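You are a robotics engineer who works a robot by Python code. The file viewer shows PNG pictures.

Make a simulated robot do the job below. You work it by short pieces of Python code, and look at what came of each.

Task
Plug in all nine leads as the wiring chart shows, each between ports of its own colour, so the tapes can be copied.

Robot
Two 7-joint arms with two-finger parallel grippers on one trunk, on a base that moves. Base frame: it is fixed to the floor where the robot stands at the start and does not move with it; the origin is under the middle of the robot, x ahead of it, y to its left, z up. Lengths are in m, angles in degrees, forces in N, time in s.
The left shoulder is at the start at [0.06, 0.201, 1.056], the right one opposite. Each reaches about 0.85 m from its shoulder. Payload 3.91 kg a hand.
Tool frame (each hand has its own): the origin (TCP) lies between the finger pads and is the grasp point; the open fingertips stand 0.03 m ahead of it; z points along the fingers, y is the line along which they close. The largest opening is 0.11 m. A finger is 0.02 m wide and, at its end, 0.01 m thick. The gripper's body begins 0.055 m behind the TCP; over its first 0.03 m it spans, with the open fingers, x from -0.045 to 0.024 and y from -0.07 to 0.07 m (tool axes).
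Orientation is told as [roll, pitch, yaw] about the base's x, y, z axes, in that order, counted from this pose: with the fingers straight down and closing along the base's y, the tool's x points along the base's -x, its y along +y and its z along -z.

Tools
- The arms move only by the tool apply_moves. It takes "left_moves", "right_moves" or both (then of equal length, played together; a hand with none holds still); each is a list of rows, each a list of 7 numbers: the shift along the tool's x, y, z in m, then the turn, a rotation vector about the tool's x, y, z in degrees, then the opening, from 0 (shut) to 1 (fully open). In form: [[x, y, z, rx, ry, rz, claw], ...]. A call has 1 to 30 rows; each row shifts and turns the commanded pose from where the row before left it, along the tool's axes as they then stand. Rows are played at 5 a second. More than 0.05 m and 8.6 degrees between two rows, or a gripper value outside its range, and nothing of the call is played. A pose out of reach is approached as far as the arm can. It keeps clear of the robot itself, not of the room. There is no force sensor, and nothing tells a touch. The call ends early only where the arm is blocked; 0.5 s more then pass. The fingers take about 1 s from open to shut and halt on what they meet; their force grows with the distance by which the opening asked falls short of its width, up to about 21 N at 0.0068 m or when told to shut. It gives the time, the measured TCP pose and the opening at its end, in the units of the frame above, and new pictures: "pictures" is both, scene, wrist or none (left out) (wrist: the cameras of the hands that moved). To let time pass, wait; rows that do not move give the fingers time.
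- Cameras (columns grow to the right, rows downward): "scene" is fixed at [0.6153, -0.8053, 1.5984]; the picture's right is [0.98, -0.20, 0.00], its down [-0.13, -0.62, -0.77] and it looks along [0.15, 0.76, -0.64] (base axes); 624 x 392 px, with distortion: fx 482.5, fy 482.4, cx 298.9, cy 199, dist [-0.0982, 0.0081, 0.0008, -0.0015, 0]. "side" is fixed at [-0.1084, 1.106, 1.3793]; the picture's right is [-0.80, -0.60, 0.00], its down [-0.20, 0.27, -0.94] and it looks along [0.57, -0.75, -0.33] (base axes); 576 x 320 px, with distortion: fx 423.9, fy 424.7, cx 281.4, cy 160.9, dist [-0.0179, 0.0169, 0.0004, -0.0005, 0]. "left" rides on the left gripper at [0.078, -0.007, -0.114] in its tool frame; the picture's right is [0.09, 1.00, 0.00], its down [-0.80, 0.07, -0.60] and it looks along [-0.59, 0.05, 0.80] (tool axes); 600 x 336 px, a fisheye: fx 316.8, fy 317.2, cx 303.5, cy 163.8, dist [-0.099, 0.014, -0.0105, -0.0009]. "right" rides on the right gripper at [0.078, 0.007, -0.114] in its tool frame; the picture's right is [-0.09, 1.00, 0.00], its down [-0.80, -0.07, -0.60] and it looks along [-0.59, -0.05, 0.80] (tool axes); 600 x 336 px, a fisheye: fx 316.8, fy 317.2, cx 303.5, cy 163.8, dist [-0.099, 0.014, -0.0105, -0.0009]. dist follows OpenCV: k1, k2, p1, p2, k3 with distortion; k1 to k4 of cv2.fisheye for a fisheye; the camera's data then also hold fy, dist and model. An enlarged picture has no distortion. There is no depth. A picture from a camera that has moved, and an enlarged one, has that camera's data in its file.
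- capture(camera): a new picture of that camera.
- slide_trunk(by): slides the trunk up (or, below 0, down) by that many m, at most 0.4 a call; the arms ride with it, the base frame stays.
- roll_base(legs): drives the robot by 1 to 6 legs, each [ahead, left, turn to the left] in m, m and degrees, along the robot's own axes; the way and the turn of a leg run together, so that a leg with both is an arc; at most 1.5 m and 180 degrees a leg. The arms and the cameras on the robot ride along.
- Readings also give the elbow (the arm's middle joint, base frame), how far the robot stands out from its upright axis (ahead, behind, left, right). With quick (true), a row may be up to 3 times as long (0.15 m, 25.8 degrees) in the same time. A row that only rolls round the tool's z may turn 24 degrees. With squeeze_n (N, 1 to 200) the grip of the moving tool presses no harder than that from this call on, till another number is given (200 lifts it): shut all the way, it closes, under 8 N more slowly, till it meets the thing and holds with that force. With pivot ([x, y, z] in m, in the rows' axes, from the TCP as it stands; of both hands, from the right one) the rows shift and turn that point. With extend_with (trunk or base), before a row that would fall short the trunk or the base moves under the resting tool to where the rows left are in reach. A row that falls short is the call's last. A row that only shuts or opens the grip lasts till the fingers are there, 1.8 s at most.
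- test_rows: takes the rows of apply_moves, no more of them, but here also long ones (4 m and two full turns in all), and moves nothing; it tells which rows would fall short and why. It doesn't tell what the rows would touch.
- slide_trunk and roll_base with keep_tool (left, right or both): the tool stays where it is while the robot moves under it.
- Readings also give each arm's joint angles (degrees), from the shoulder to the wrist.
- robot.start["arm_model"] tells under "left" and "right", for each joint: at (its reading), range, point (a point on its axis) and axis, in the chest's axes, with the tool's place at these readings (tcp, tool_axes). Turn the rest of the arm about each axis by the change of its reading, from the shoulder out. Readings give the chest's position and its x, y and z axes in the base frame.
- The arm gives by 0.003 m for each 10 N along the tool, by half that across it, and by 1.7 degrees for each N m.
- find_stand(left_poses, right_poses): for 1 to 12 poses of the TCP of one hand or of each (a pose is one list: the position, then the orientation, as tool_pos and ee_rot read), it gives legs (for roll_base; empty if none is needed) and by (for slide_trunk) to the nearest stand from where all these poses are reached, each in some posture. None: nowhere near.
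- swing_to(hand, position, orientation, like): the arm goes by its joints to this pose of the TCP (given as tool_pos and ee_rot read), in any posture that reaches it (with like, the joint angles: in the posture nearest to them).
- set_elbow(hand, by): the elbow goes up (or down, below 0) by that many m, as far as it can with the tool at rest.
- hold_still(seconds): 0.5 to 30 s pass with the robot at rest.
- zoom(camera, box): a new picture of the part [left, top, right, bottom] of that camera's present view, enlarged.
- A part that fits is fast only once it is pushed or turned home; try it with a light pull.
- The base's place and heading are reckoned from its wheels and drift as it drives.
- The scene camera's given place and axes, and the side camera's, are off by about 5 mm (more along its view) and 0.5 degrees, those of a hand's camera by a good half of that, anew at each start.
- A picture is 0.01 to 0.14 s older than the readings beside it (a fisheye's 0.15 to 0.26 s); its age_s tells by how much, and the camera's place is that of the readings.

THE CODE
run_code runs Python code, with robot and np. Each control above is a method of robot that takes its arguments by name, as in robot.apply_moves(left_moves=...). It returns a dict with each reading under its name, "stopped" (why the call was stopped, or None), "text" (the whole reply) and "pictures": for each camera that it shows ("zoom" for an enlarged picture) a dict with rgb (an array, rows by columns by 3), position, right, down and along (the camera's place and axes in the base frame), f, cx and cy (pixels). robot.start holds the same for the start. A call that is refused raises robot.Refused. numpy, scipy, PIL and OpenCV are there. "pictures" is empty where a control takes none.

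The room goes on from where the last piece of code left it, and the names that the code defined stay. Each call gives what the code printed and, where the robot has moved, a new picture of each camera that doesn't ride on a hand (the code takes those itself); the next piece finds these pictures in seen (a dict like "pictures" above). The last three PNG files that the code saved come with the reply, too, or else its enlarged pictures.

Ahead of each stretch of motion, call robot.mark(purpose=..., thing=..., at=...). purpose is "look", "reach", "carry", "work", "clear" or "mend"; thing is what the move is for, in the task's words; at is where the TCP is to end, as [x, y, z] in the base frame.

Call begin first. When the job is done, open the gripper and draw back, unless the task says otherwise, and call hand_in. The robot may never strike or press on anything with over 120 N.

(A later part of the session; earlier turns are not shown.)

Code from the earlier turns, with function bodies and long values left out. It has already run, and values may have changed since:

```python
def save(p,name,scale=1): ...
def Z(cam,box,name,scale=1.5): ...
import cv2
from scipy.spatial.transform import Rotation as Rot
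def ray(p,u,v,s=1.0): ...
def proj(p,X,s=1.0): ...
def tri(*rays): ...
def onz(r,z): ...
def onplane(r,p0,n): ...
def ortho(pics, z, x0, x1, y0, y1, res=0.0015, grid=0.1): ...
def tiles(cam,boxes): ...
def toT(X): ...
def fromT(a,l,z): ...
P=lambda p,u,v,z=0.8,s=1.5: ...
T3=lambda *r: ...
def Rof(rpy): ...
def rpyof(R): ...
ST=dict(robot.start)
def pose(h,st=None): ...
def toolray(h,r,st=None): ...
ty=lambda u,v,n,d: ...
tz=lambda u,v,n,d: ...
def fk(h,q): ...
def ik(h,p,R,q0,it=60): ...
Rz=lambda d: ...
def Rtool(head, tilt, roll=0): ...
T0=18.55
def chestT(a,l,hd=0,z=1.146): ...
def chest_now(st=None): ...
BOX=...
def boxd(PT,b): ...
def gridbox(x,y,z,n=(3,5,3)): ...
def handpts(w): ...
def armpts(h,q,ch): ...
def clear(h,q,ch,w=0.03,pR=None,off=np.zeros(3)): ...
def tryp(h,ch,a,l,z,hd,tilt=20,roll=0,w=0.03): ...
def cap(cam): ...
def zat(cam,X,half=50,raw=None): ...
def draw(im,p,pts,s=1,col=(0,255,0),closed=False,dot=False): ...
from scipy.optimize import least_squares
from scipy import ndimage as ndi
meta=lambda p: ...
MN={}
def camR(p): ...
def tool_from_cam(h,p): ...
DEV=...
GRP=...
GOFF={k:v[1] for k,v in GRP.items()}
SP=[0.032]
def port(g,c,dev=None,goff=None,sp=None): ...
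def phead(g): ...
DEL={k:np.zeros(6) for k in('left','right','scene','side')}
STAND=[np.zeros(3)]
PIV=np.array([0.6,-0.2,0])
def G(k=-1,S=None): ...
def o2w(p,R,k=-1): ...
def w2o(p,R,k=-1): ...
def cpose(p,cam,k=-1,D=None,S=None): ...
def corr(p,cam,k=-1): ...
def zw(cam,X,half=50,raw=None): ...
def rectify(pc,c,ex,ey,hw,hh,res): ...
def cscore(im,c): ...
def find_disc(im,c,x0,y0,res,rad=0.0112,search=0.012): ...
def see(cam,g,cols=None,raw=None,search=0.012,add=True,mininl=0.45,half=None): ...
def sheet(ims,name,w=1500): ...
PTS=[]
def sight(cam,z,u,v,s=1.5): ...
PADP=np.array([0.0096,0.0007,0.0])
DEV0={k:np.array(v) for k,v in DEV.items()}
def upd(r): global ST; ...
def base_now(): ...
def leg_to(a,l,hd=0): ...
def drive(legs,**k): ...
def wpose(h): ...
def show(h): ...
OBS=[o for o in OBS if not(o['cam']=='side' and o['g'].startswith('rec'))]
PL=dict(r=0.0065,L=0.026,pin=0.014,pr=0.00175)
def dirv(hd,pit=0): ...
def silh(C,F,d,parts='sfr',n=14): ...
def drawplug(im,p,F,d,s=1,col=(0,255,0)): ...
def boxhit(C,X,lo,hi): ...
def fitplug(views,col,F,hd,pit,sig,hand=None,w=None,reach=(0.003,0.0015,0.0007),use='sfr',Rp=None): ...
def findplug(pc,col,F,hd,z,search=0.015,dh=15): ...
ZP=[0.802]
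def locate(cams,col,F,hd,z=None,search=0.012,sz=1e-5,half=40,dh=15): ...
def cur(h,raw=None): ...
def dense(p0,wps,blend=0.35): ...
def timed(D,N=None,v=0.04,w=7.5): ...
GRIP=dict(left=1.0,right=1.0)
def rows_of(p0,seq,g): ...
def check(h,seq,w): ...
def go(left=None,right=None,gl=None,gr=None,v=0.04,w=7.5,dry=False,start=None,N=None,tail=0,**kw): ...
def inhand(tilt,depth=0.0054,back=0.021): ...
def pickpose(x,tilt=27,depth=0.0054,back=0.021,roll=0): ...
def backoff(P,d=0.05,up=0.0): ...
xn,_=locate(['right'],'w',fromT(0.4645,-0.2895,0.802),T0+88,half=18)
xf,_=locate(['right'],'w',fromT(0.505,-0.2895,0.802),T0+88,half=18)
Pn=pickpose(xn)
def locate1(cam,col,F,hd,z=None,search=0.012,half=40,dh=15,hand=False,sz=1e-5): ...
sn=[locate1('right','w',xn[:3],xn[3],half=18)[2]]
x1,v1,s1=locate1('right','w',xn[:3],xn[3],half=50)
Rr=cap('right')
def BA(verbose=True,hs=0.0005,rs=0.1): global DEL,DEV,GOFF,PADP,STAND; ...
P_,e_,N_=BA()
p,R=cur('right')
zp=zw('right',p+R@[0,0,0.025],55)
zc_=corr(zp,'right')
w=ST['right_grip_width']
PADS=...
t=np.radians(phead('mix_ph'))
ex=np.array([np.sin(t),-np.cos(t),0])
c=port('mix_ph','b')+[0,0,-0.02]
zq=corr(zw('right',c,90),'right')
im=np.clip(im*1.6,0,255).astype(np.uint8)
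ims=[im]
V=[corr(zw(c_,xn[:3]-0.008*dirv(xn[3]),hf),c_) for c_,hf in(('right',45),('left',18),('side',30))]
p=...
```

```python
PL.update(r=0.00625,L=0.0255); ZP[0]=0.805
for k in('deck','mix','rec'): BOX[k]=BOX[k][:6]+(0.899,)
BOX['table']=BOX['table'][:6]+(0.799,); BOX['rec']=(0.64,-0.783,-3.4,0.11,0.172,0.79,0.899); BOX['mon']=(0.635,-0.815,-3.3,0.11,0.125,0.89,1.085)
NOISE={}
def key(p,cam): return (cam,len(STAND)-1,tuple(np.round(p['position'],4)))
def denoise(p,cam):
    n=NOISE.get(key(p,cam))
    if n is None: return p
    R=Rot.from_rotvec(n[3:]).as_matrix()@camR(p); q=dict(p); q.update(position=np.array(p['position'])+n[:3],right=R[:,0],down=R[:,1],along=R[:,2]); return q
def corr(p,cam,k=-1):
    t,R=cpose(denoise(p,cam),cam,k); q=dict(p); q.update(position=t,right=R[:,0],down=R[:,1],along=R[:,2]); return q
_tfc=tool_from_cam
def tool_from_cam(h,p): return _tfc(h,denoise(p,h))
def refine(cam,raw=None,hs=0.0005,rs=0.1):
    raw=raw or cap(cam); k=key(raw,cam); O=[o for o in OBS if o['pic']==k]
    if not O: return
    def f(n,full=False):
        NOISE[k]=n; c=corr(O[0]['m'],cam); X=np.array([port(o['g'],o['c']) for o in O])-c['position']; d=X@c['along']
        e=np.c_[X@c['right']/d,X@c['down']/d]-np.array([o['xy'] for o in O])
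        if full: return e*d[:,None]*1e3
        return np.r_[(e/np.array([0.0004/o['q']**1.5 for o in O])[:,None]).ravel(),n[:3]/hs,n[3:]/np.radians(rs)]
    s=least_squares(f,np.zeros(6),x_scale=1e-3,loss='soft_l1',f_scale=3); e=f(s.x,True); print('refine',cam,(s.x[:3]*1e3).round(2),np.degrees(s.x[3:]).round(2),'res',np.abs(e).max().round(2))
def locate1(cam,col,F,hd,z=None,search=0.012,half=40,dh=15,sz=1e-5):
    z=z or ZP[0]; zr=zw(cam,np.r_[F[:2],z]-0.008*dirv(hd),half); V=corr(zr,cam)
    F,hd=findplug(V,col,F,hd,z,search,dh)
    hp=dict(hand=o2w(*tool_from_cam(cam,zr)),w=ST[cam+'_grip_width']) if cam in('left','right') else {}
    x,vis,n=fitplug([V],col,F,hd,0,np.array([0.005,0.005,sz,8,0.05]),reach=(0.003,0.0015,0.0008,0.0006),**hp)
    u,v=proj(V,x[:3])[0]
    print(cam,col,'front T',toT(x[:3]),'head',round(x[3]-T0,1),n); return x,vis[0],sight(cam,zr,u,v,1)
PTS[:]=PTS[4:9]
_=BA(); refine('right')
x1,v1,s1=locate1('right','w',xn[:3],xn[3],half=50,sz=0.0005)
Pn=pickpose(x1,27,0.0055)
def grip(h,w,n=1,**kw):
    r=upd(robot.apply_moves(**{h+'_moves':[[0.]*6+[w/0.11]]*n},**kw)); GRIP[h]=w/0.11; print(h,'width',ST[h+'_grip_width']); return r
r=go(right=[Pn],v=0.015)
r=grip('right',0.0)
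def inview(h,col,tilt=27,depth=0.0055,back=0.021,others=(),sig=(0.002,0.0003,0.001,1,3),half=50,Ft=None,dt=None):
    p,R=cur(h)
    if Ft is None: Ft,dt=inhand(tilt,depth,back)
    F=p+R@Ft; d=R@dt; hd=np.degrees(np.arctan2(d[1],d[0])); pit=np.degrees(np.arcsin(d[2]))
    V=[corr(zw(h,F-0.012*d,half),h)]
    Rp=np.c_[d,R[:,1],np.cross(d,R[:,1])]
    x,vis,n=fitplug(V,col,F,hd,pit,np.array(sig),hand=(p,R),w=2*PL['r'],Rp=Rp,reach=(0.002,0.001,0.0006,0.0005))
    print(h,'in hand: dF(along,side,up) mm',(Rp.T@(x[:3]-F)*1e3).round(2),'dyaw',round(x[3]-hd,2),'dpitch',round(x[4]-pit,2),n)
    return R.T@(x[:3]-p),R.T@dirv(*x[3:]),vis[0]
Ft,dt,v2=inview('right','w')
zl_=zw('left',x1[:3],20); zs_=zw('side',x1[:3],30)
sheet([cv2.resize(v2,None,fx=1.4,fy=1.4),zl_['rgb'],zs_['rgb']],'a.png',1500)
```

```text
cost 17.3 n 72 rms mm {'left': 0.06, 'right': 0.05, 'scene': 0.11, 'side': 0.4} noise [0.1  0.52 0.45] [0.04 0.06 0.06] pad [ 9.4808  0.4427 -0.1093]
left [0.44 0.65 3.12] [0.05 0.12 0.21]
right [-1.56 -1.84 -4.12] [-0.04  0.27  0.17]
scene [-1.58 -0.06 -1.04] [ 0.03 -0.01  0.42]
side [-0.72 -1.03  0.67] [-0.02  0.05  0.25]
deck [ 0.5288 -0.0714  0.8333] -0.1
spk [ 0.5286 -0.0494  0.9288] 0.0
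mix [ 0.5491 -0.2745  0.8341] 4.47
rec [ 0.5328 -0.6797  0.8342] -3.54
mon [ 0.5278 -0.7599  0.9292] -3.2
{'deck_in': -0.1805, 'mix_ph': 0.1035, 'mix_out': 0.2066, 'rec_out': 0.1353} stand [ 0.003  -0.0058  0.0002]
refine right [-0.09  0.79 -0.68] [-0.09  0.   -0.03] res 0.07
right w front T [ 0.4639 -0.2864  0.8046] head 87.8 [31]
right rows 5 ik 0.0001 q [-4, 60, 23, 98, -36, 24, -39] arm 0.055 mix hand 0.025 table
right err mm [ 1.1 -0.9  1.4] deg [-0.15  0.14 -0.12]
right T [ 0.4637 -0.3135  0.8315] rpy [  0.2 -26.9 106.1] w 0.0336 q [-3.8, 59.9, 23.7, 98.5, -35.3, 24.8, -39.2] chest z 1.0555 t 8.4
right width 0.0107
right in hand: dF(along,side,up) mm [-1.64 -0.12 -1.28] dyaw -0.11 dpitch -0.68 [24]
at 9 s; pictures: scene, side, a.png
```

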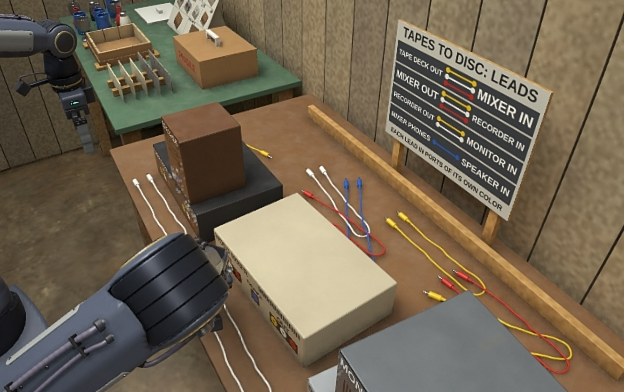

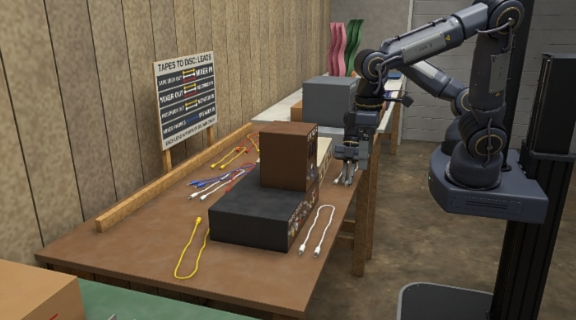

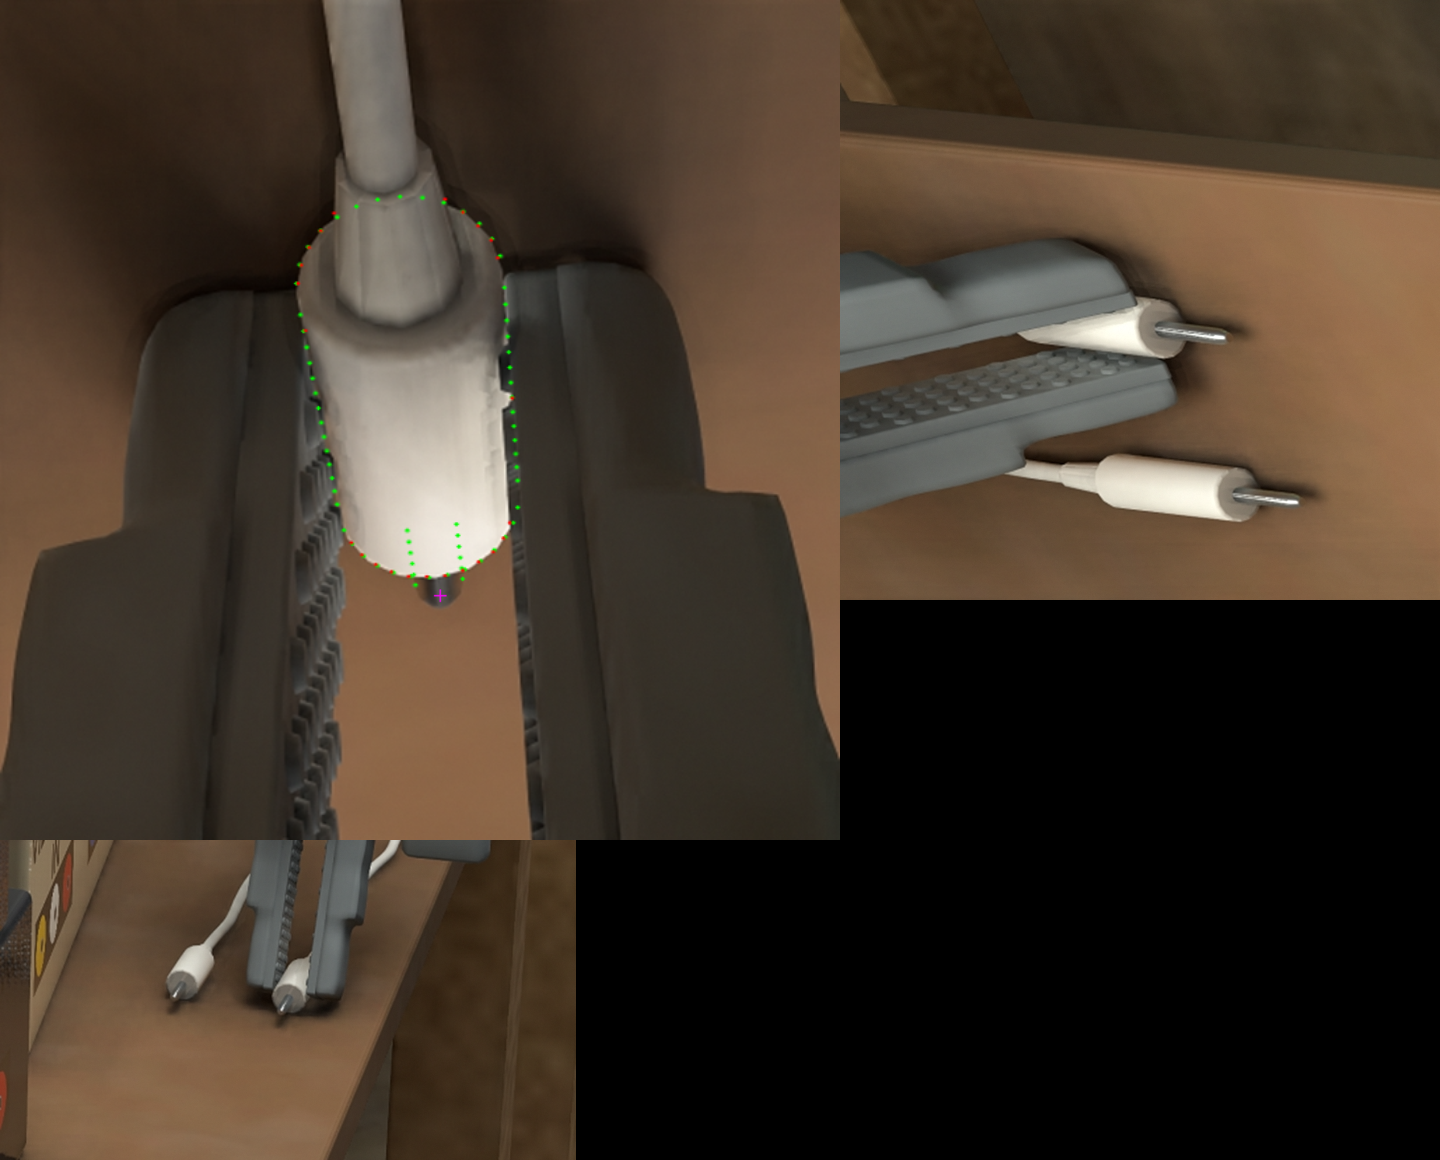

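```python
ims=[see('right','mix_ph'),see('right','mix_in','wr')]
refine('right'); refine('left')
p,R=cur('right'); print('corner z',(p+R@[0.0097,0,0.0298])[2],'F',toT(p+R@Ft))
V=[corr(zw('right',p+R@(Ft-0.012*dt),50),'right'),corr(zw('left',p+R@Ft,20),'left')]
for F,c in((p+R@Ft,(0,255,0)),):
    for v in V: v['vis']=v['rgb'].copy(); drawplug(v['vis'],v,F,R@dt)
v=V[1]; w=ST['right_grip_width']
for sg in(-1,1): draw(v['vis'],v,[p+R@np.array([x*PADP[0],sg*(w/2+PADP[1]),z+PADP[2]]) for x,z in((1,0),(1,.03),(-1,.03),(-1,0))],col=(0,255,255))
sheet([cv2.resize(V[1]['vis'],None,fx=1.6,fy=1.6)]+ims,'a.png',1600)
```

```text
right mix_ph [('b', 0.69, 0.08, 11.15, 1.0)]
right mix_in [('w', 0.56, -0.02, 11.07, 0.67), ('r', 0.6, 0.07, 11.11, 1.0)]
refine right [-0.16  0.7  -0.15] [0.02 0.02 0.  ] res 0.05
corner z 0.7998621173863099 F [ 0.4642 -0.2899  0.8042]
at 9 s; pictures: a.png
```

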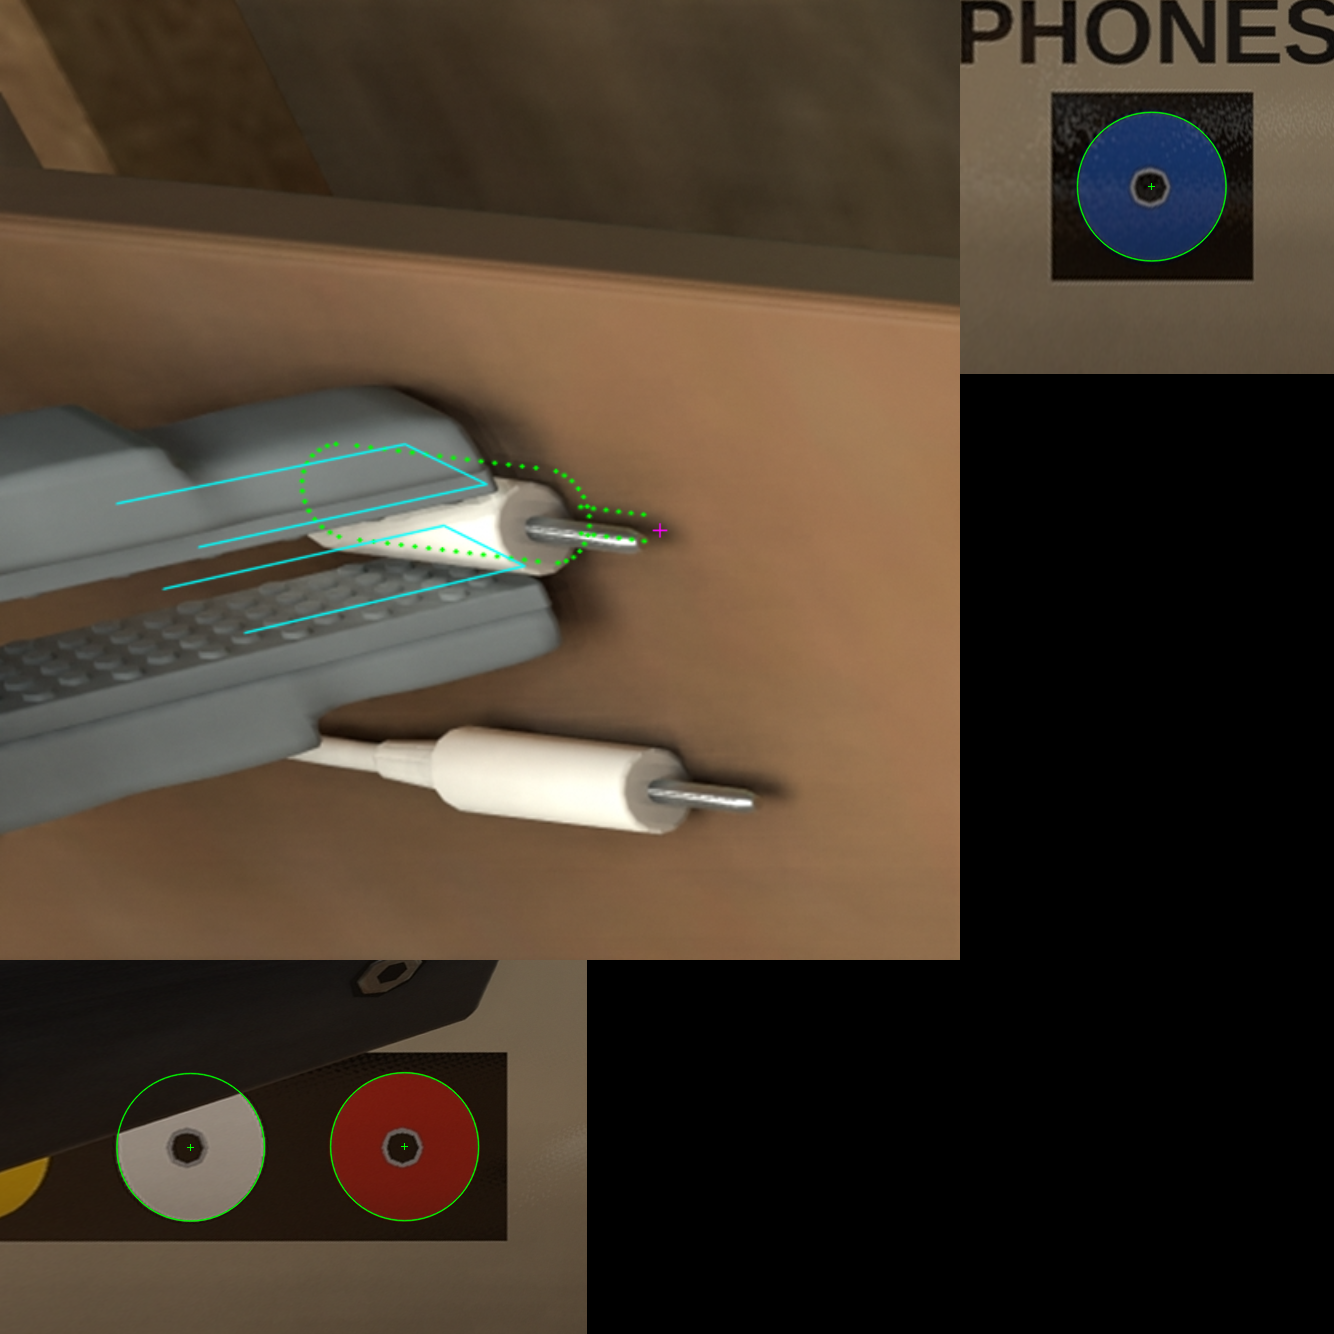

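```python
PL['r']=0.00618
def coarse(p,col,F,hd,pit=0,rng=0.006,dhs=(-6,-3,0,3,6)):
    s=cv2.GaussianBlur(cscore(p['rgb'],col),(0,0),1.0); C=np.array(p['position']); ppm=p['f']/((F-C)@p['along']); best=(-1e9,)
    g=np.arange(-rng,rng,0.0003)*ppm; DX,DY=[a.ravel() for a in np.meshgrid(g,g)]
    for dh in dhs:
        d=dirv(hd+dh,pit); P,T,K=silh(C,F,d); m=K!='p'; P,T,K=P[m],T[m],K[m]
        uv=proj(p,P); t=proj(p,P+1e-4*T)-uv; t/=np.linalg.norm(t,axis=1)[:,None]; n=np.c_[-t[:,1],t[:,0]]; n*=np.sign(((uv-proj(p,F-0.013*d))*n).sum(1))[:,None]
        sm=lambda q:ndi.map_coordinates(s,[q[:,1]+DY[:,None],q[:,0]+DX[:,None]],order=1,mode='nearest')
        sc=np.clip(sm(uv-n*0.0006*ppm)-sm(uv+n*0.0006*ppm),-30,60).mean(1); i=sc.argmax()
        if sc[i]>best[0]: best=(sc[i],proj(p,F)[0]+[DX[i],DY[i]],hd+dh)
    return onz(ray(p,*best[1]),F[2]),best[2]
def locate1(cam,col,F,hd,z=None,search=0.012,half=40,dh=15,sz=1e-5):
    z=z or ZP[0]; zr=zw(cam,np.r_[F[:2],z]-0.008*dirv(hd),half); V=corr(zr,cam)
    F,hd=findplug(V,col,F,hd,z,search,dh); F,hd=coarse(V,col,F,hd)
    hp=dict(hand=o2w(*tool_from_cam(cam,zr)),w=ST[cam+'_grip_width']) if cam in('left','right') else {}
    x,vis,n=fitplug([V],col,F,hd,0,np.array([0.005,0.005,sz,8,0.05]),reach=(0.0012,0.0008,0.0006),**hp)
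    u,v=proj(V,x[:3])[0]
    print(cam,col,'front T',toT(x[:3]),'head',round(x[3]-T0,1),n); return x,vis[0],sight(cam,zr,u,v,1)
ims=[see('left','mix_in'),see('left','deck_in'),see('left','deck_out','y')]; refine('left')
xl,vl,sl_=locate1('left','w',fromT(0.504,-0.2915,0.805),T0+88,half=20)
p,R=cur('right'); F=p+R@Ft; d=R@dt
V=[corr(zw('right',F-0.012*d,50),'right'),corr(zw('left',F,20),'left')]
zl2=V[1]['rgb'].copy(); 
tipL=ray(V[1],637,543,1.6)
Ft,dt,v2=inview('right','w',sig=(0.004,0.0003,0.002,1,3))
print('tip by right fit',toT(p+R@(Ft+0.013*dt)))
drawplug(zl2,V[1],p+R@Ft,R@dt); w=ST['right_grip_width']
for sg in(-1,1): draw(zl2,V[1],[p+R@np.array([x*PADP[0],sg*(w/2+PADP[1]),z+PADP[2]]) for x,z in((1,0),(1,.03),(-1,.03),(-1,0))],col=(0,255,255))
sheet([cv2.resize(zl2,None,fx=1.5,fy=1.5),vl,v2],'a.png',1600)
```

```text
left mix_in [('y', -0.33, 2.65, 11.08, 1.0), ('w', -0.47, 2.61, 11.01, 1.0), ('r', -0.84, 2.57, 11.03, 0.99)]
left deck_in [('y', 1.6, 3.66, 11.08, 1.0), ('w', 1.57, 3.63, 11.08, 1.0), ('r', 1.53, 3.57, 11.07, 1.0)]
left deck_out [('y', 0.91, 3.2, 11.06, 1.0)]
refine left [-1.05  0.91 -0.26] [-0.1   0.16  0.07] res 0.36
left w front T [ 0.5037 -0.2911  0.805 ] head 88.2 [32]
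right in hand: dF(along,side,up) mm [-1.27 -0.21 -1.39] dyaw -0.13 dpitch -0.1 [28]
tip by right fit [ 0.4648 -0.2765  0.8042]
at 9 s; pictures: a.png
```

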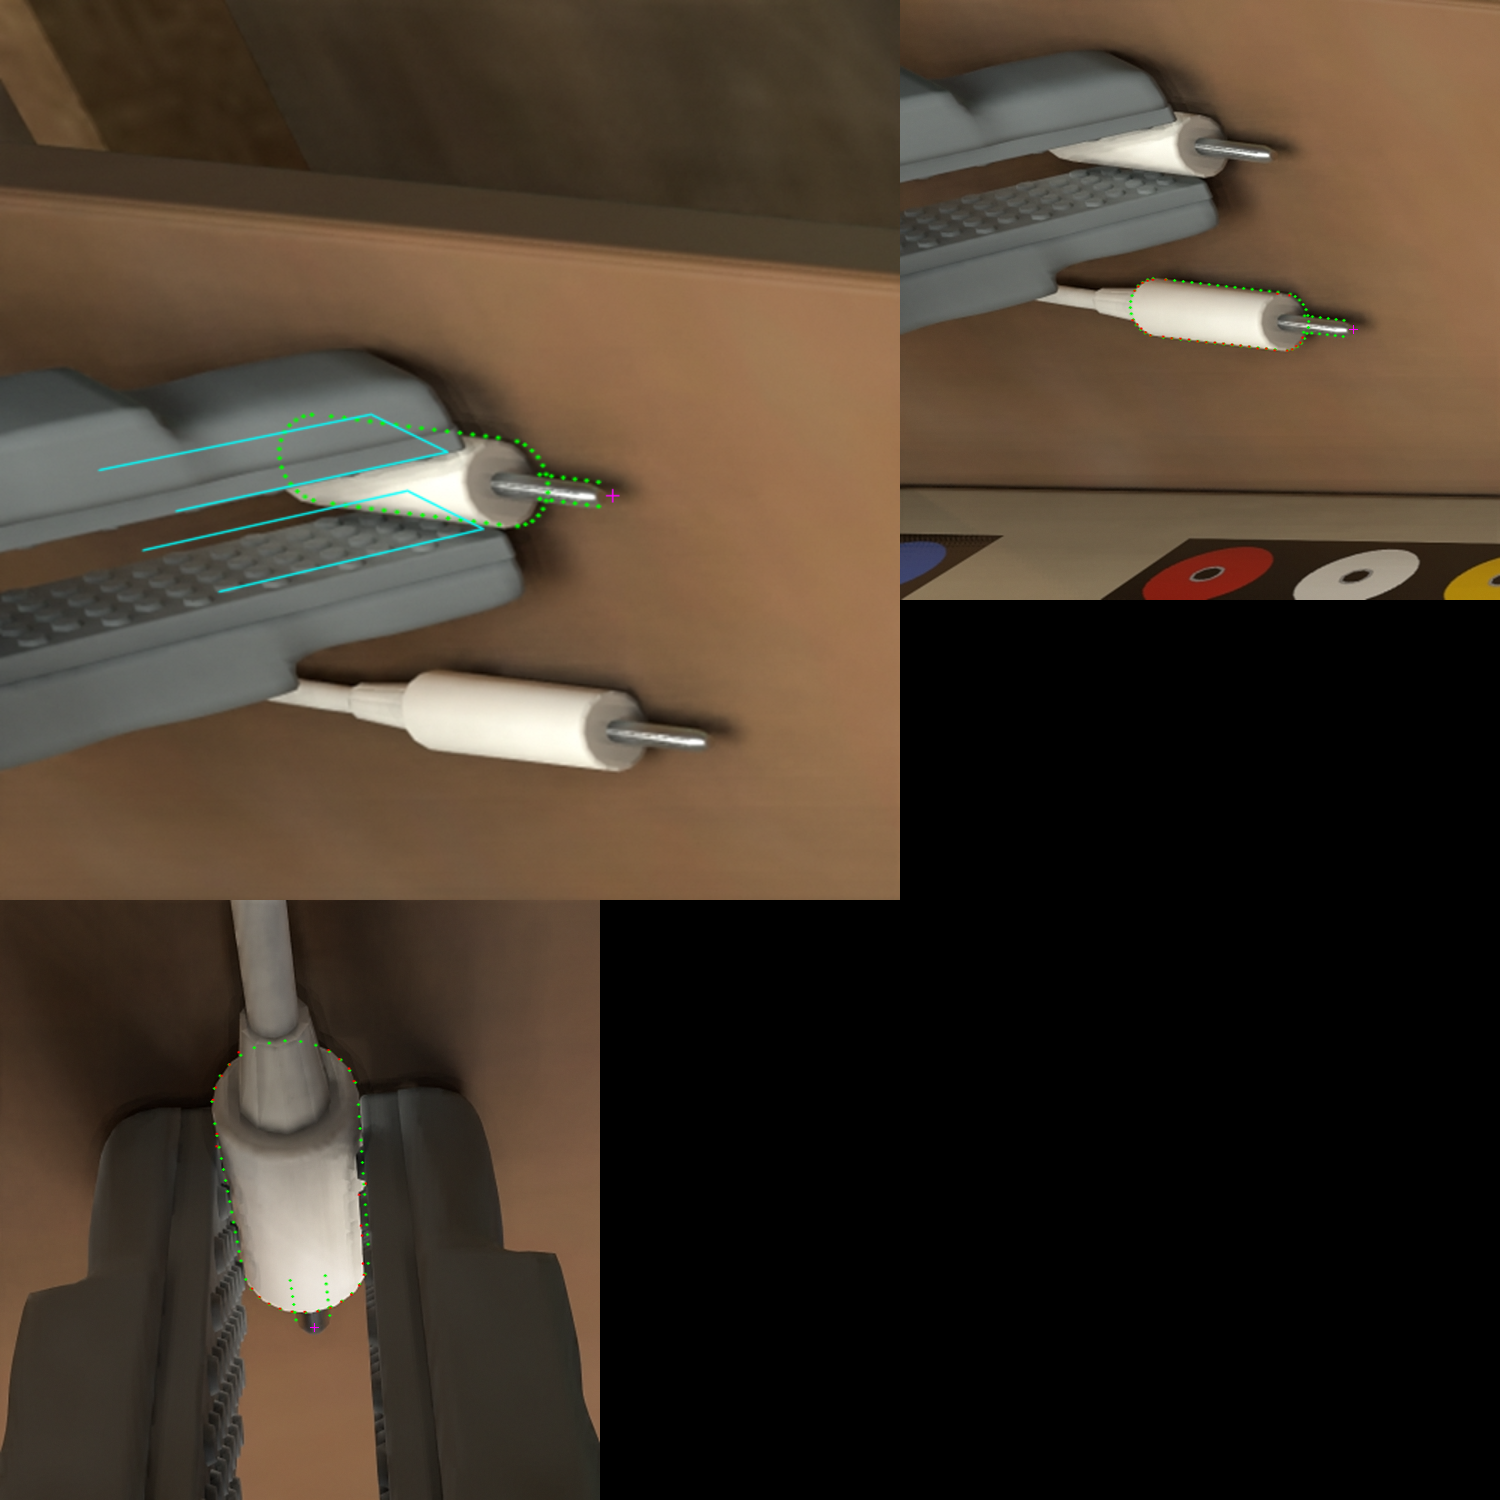

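```python
robot.mark(purpose='mend',thing='white lead, first plug: grip further back',at=(p-0.004*d).round(3).tolist())
b=(-0.0042*dt).tolist(); g=0.019/0.11
r=upd(robot.apply_moves(right_moves=[[0]*6+[g],b+[0,0,0,g],[0]*6+[g],[0]*6+[0]])); GRIP['right']=0; show('right')
Ft,dt,v2=inview('right','w',back=0.0225,depth=0.005,sig=(0.003,0.0003,0.001,1,3))
zl_=zw('left',p+R@Ft,20)
sheet([v2,zl_['rgb']],'a.png',1600)
```

```text
right T [ 0.4629 -0.3166  0.8307] rpy [  0.1 -27.5 106.3] w 0.0107 q [-3.1, 59.7, 23.8, 99.1, -35.5, 24.1, -39.6] chest z 1.0555 t 10.5
right in hand: dF(along,side,up) mm [-1.59 -0.12 -0.42] dyaw -0.03 dpitch -0.49 [20]
at 11 s; pictures: scene, side, a.png
```

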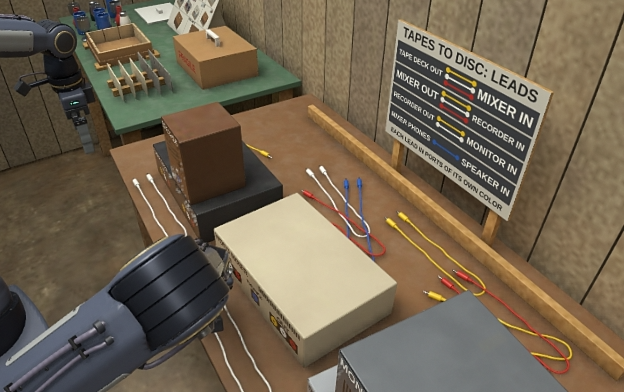

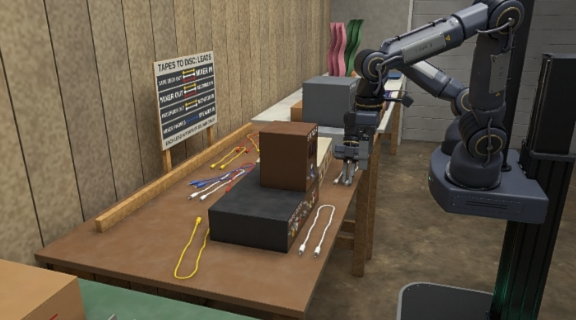

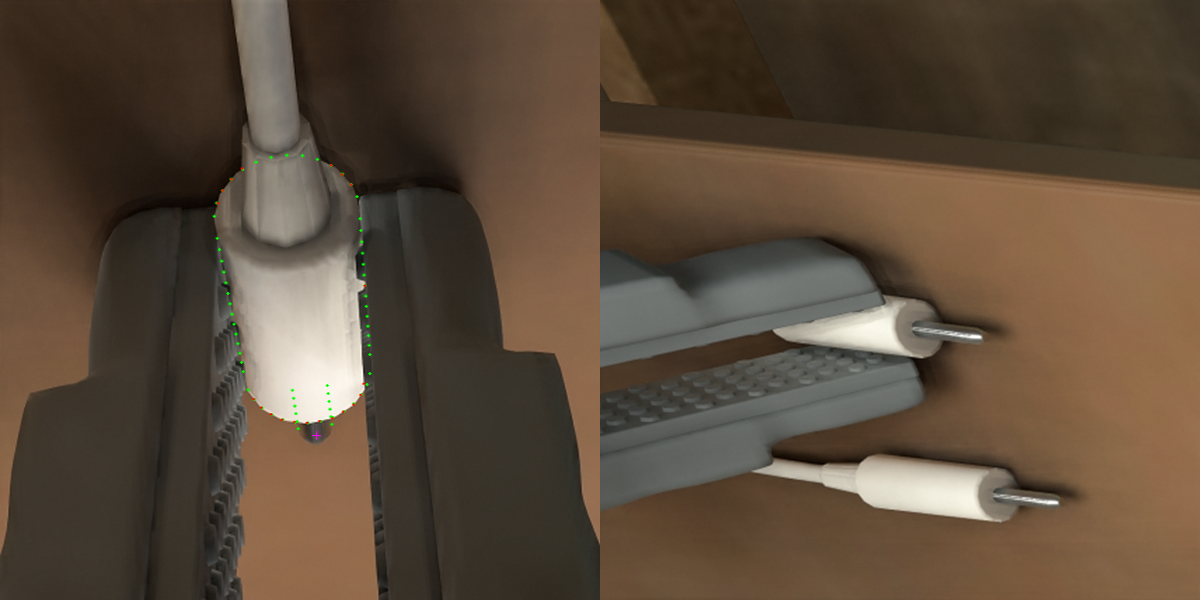

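```python
HELD={'right':(Ft,dt)}
def inspose(h,g,c,gap,up=0.0,side=0.0):
    # gap: from the plug's face to the port
    Ft,dt=HELD[h]; d=dirv(phead(g)); y=np.array([-d[1],d[0],0]); yt=np.array([0,1.,0]); yt=yt-(yt@dt)*dt; yt/=np.linalg.norm(yt)
    R=np.c_[d,y,np.cross(d,y)]@np.c_[dt,yt,np.cross(dt,yt)].T
    return port(g,c)-gap*d+[0,0,up]+side*y-R@Ft,R
P1=inspose('right','rec_in','w',0.026); p,R=cur('right')
mid=(fromT(0.45,-0.42,0.90),Rtool(T0+62,27)); mid2=(fromT(0.445,-0.66,0.885),Rtool(T0+5,27))
robot.mark(purpose='carry',thing='white lead to recorder IN',at=P1[0].round(3).tolist())
r=go(right=[(p+[0,0,0.03],R),mid,mid2,P1],v=0.035)
ims=[see('right','rec_in')]; refine('right')
Ft,dt,v2=inview('right','w',Ft=HELD['right'][0],dt=HELD['right'][1],sig=(0.001,0.0003,0.0005,1,3))
Rr=cap('right'); sheet([cv2.resize(Rr['rgb'],None,fx=1.6,fy=1.6),v2]+ims+[zw('side',port('rec_in','w'),30)['rgb']],'a.png',1700)
```

```text
right rows 16 ik 0.0 q [-7, 33, -27, 121, -17, -4, 4] arm 0.059 mix hand 0.032 mix
right err mm [-1.4  1.4  0.8] deg [-0.11  0.06 -0.07]
right T [ 0.48   -0.6746  0.8611] rpy [ -0.1 -27.4  15. ] w 0.0107 q [-7.0, 33.1, -27.4, 121.3, -15.6, -4.0, 2.9] chest z 1.0556 t 14.3
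right rec_in [('y', 2.55, 1.4, 10.95, 0.55), ('w', 2.28, 1.39, 10.92, 0.37), ('r', 14.45, -1.13, 11.56, 0.17)]
refine right [-0.86  1.43 -0.62] [0.04 0.12 0.18] res 0.18
right in hand: dF(along,side,up) mm [-0.07 -0.04 -0.07] dyaw -0.13 dpitch 0.1 [24]
at 14 s; pictures: scene, side, a.png
```

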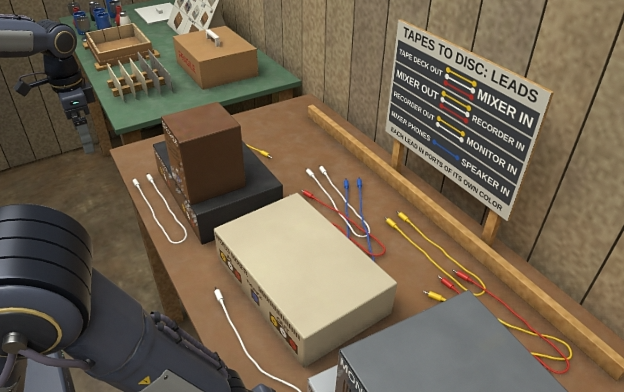

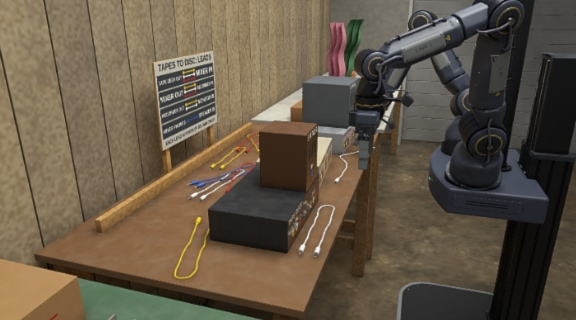

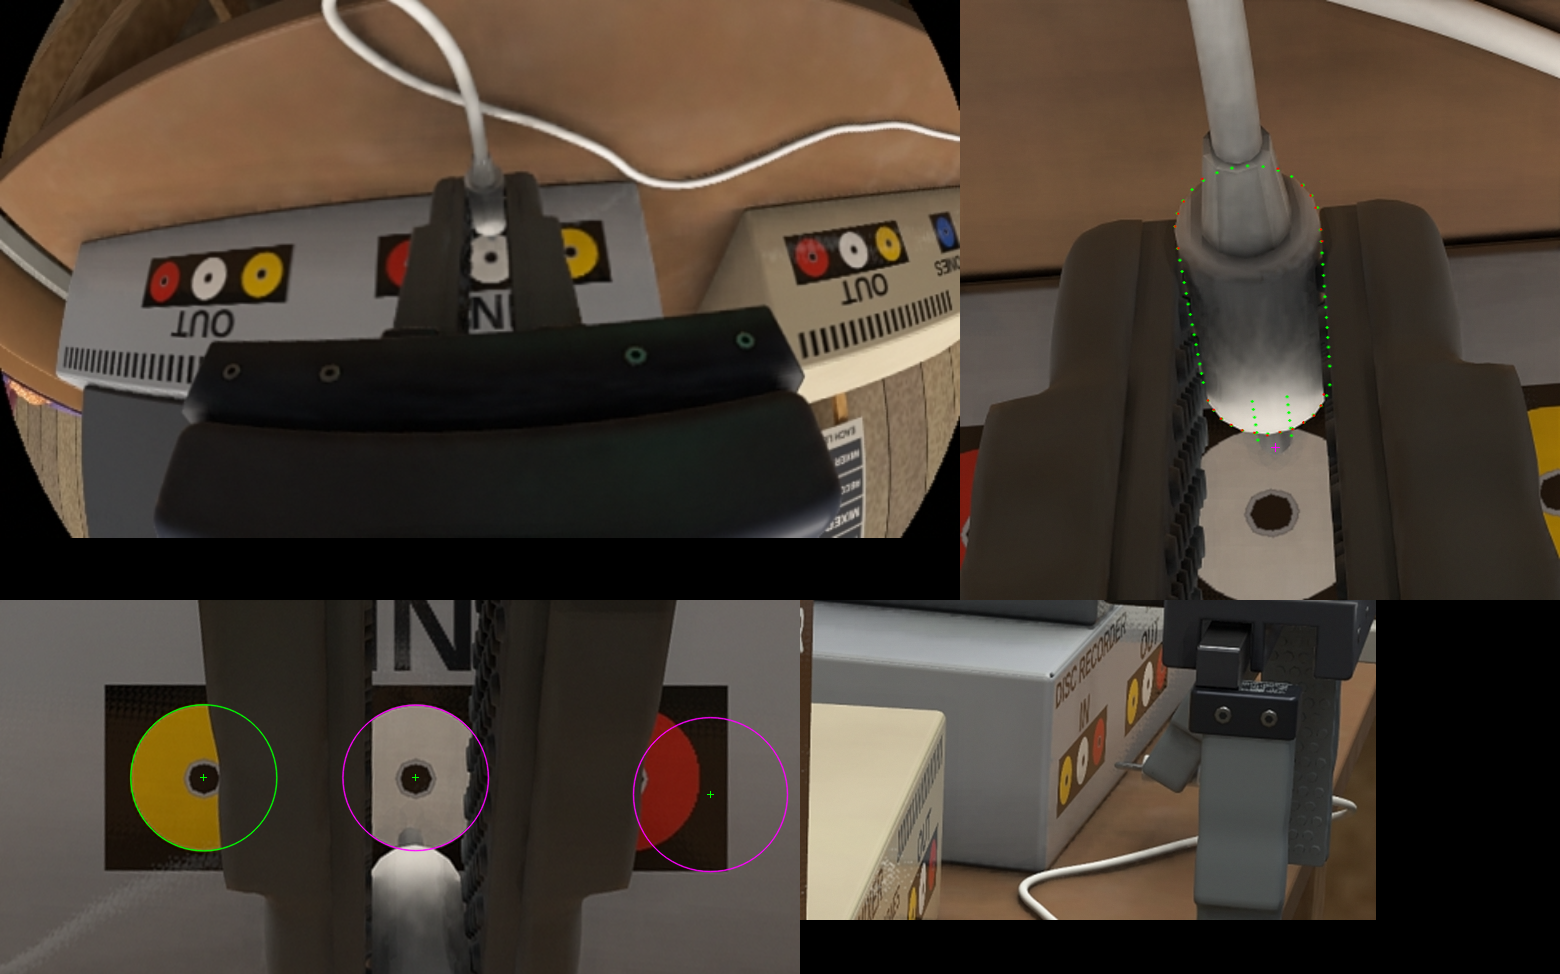

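```python
def hole(cam,g,c,raw=None,search=0.005,add=True):
    X0=port(g,c); t=np.radians(phead(g)); ex=np.array([np.sin(t),-np.cos(t),0]); ey=np.array([0,0,-1.]); res=0.00005; hw=0.011
    z=zw(cam,X0,45,raw); zc=corr(z,cam); im,us,vs=rectify(zc,X0,ex,ey,hw,hw,res); s=cv2.GaussianBlur(im.astype(np.float32).min(2)*0.5+im.astype(np.float32).mean(2)*0.5,(0,0),1.5)
    R=0.00225/res; n=int(R*1.35); yy,xx=np.mgrid[-n:n+1,-n:n+1]; rr=np.hypot(xx,yy); k1=rr<R*0.9; k2=(rr>R*1.08)&(rr<R*1.3)
    m=cv2.filter2D(s,-1,(k2/k2.sum()-k1/k1.sum()).astype(np.float32)); Y,X=np.mgrid[:s.shape[0],:s.shape[1]]; m[np.hypot(X-hw/res,Y-hw/res)>search/res]=-1e9
    cy,cx=np.unravel_index(m.argmax(),m.shape); an=np.linspace(0,2*np.pi,72,endpoint=False); Rf=R
    for w in(0.3,0.15):
        rs=np.linspace(Rf*(1-w),Rf*(1+w),41); v=ndi.map_coordinates(s,[cy+np.outer(np.sin(an),rs),cx+np.outer(np.cos(an),rs)],order=1); j=np.gradient(v,axis=1).argmax(1); ok=(j>1)&(j<39)
        px,py=(cx+rs[j]*np.cos(an))[ok],(cy+rs[j]*np.sin(an))[ok]
        f=least_squares(lambda t:np.r_[np.hypot(px-t[0],py-t[1])-t[2],0.5*(t[2]-R)],[cx,cy,Rf],loss='cauchy',f_scale=0.00012/res); cx,cy,Rf=f.x
    q=(np.abs(f.fun[:-1])<0.0002/res).sum()/72
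    Xh=X0+(cx*res-hw)*ex+(cy*res-hw)*ey; cv2.circle(im,(int(cx*16),int(cy*16)),int(Rf*16),(0,255,0),1,cv2.LINE_AA,4)
    # the dot stands 0.3 mm proud of the disc
    o,d=ray(zc,*proj(zc,Xh)[0]); n_=dirv(phead(g)); Xh=onplane((o,d),X0-0.0003*n_,n_)+0.0003*n_; u,v=proj(zc,Xh)[0]
    print(cam,g,c,'hole off right,up mm',round((Xh-X0)@ex*1e3,2),round((Xh-X0)[2]*1e3,2),'r',round(Rf*res*1e3,2),'q',round(q,2))
    if add and q>0.5: OBS.append(dict(cam=cam,k=len(STAND)-1,m=meta(z),g=g,c=c,xy=np.array([(u-z['cx'])/z['f'],(v-z['cy'])/z['f']]),pic=key(z,cam),q=1.0))
    return Xh,q,im
Xh,q,hv=hole('right','rec_in','w')
ims=[hv,see('right','rec_out'),see('right','mix_out')]
_=BA(); refine('right')
def offs(h,g,c,Xh=None):
    p,R=cur(h); Ft,dt=HELD[h]; d=dirv(phead(g)); y=np.array([-d[1],d[0],0]); X=port(g,c) if Xh is None else Xh
    F=p+R@Ft; e=F+0.014*(R@dt)-X; dd=R@dt
    print(h,'tip to port: along',round(e@d*1e3,2),'left',round(e@y*1e3,2),'up',round(e[2]*1e3,2),'| yaw',round(np.degrees(dd@y),2),'pitch',round(np.degrees(dd[2]),2)); return F,dd
F,dd=offs('right','rec_in','w')
zs=corr(zw('side',port('rec_in','w'),20),'side'); im=cv2.resize(zs['rgb'],None,fx=2,fy=2,interpolation=cv2.INTER_CUBIC); draw(im,zs,[port('rec_in',c) for c in 'ywr']+[F+0.014*dd,F],2,dot=True)
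sheet(ims+[im],'a.png',1700)
```

```text
right rec_in w hole off right,up mm 0.04 0.19 r 2.25 q 1.0
right rec_out [('y', -0.84, 0.07, 11.0, 1.0), ('w', -1.19, 0.04, 10.98, 1.0), ('r', -1.57, 0.04, 10.99, 1.0)]
right mix_out [('y', 0.57, 0.36, 11.07, 1.0), ('w', 0.49, 0.34, 11.07, 1.0), ('r', 0.67, 0.36, 11.06, 0.97)]
cost 31.1 n 90 rms mm {'left': 0.08, 'right': 0.06, 'scene': 0.1, 'side': 0.43} noise [0.4  0.78 0.35] [0.04 0.06 0.05] pad [ 9.5233  0.6729 -0.1827]
left [0.5  1.   2.47] [0.14 0.11 0.17]
right [-1.54 -1.69 -5.18] [-0.05  0.26  0.13]
scene [-1.2  -0.18 -1.57] [ 0.06 -0.06  0.4 ]
side [-0.15 -1.34  0.69] [-0.    0.04  0.25]
deck [ 0.5282 -0.0711  0.8344] -0.08
spk [ 0.5281 -0.0491  0.9298] 0.0
mix [ 0.5488 -0.2742  0.8349] 4.5
rec [ 0.5327 -0.6797  0.8349] -3.52
mon [ 0.528  -0.7603  0.9293] -3.2
{'deck_in': -0.1806, 'mix_ph': 0.1036, 'mix_out': 0.2067, 'rec_out': 0.1355} stand [ 0.002  -0.0046  0.0001]
refine right [-0.76  0.6  -0.15] [-0.03  0.05  0.03] res 0.14
right tip to port: along -13.97 left 1.42 up -0.85 | yaw 0.06 pitch -0.01
at 14 s; pictures: a.png
```

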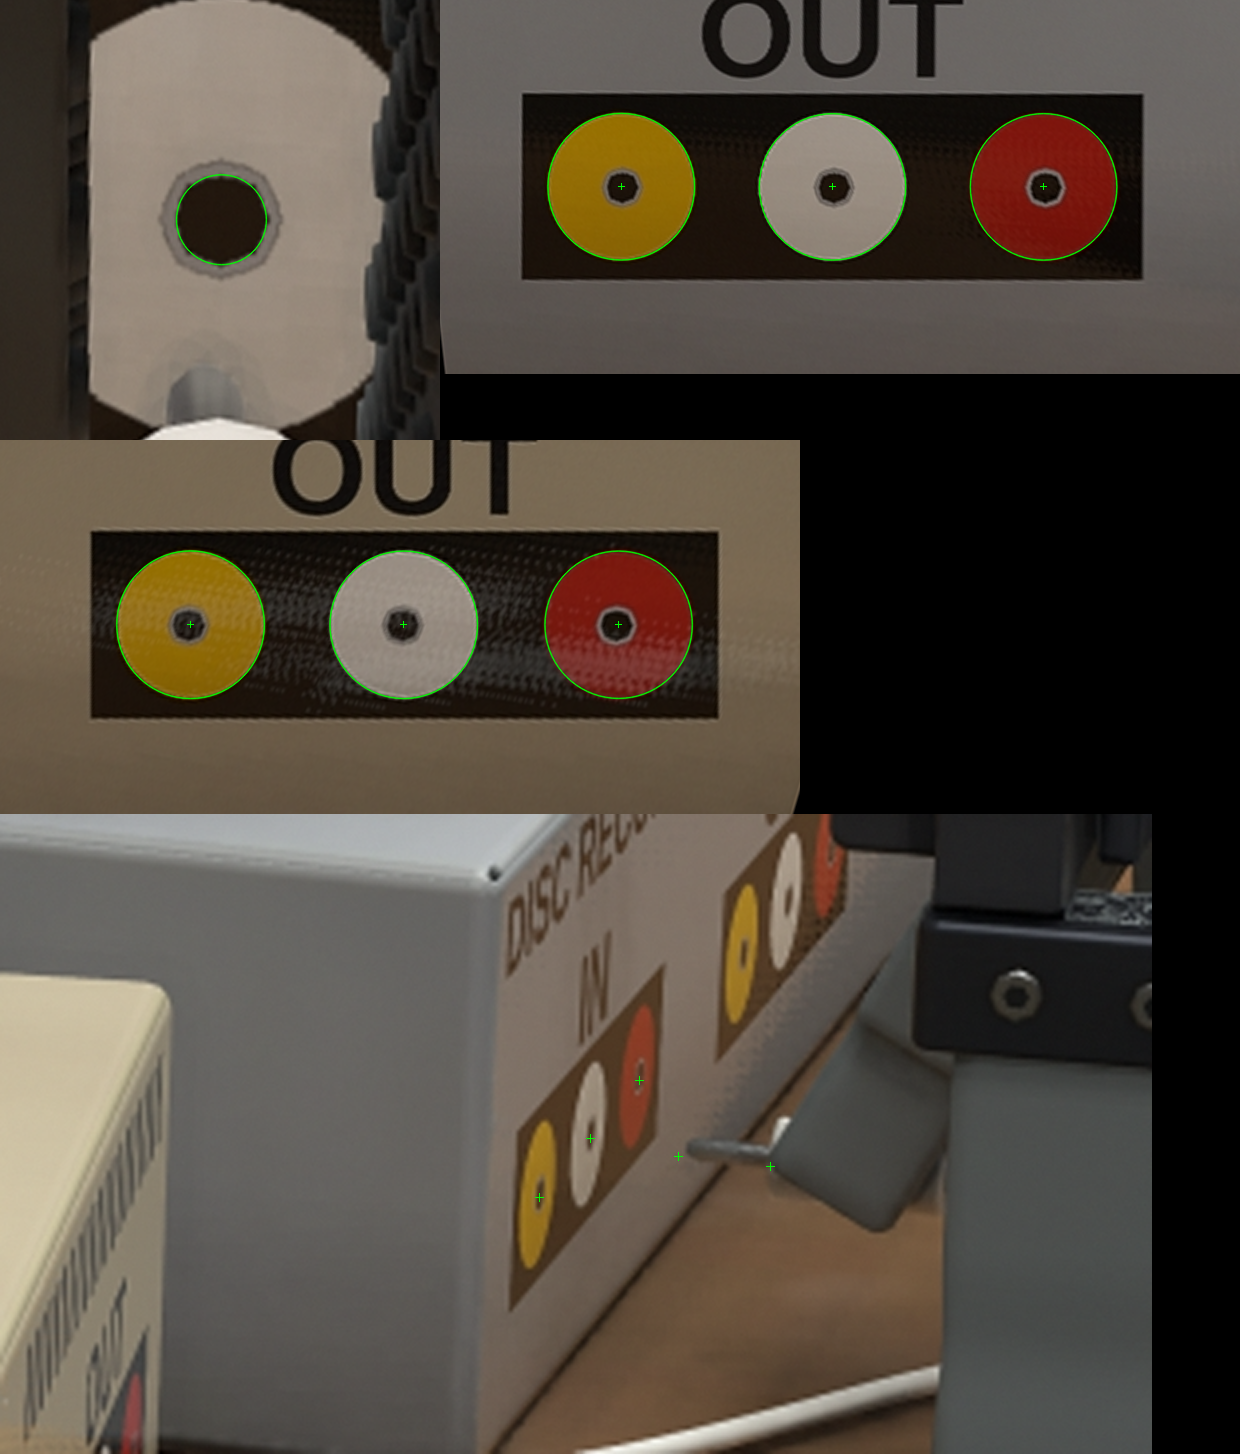

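```python
Ft,dt,v2=inview('right','w',Ft=HELD['right'][0],dt=HELD['right'][1],sig=(0.004,0.0003,0.002,1,3)); HELD['right']=(Ft,dt)
F,dd=offs('right','rec_in','w')
C=corr(cap('right'),'right')['position']; tip=F+0.0135*dd
X,e=tri((C,(tip-C)/np.linalg.norm(tip-C)),ray(zs,686,1146.5-814,2)); print('tri - fit',toT(X-tip)*1e3,e)
p,R=cur('right'); t_=np.radians(27); dT=np.array([-np.cos(t_),0,np.sin(t_)]); uT=np.array([-np.sin(t_),0,-np.cos(t_)]); Cn=np.array([0.0097,0,0.0298])
print('fit back,depth',(Ft-Cn)@dT,(Ft-Cn)@uT,' tri',(Ft+R.T@(X-tip)-Cn)@dT,(Ft+R.T@(X-tip)-Cn)@uT)
im=cv2.resize(zs['rgb'][100:230,280:480],None,fx=6,fy=6,interpolation=cv2.INTER_CUBIC); z2_=dict(zs); z2_['cx']=zs['cx']-280; z2_['cy']=zs['cy']-100
draw(im,z2_,[port('rec_in',c) for c in 'wr']+[F+0.014*dd,F],6,dot=True)
for sg in(1,): draw(im,z2_,[p+R@np.array([x*0.01,sg*0.012,z]) for x,z in((1,0),(1,.03),(-1,.03),(-1,0))],6,col=(0,255,255))
sheet([im,v2],'a.png',1900)
```

```text
right in hand: dF(along,side,up) mm [ 0.21 -0.07 -0.07] dyaw -0.05 dpitch 1.01 [23]
right tip to port: along -13.77 left 1.34 up -0.67 | yaw 0.01 pitch 1.0
tri - fit [-0.9584  0.0313  0.9888] [0.0004, 0.0004]
fit back,depth 0.02111586820477913 0.004511411311333414  tri 0.020165471349367133 0.005508027673851123
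at 14 s; pictures: a.png
```

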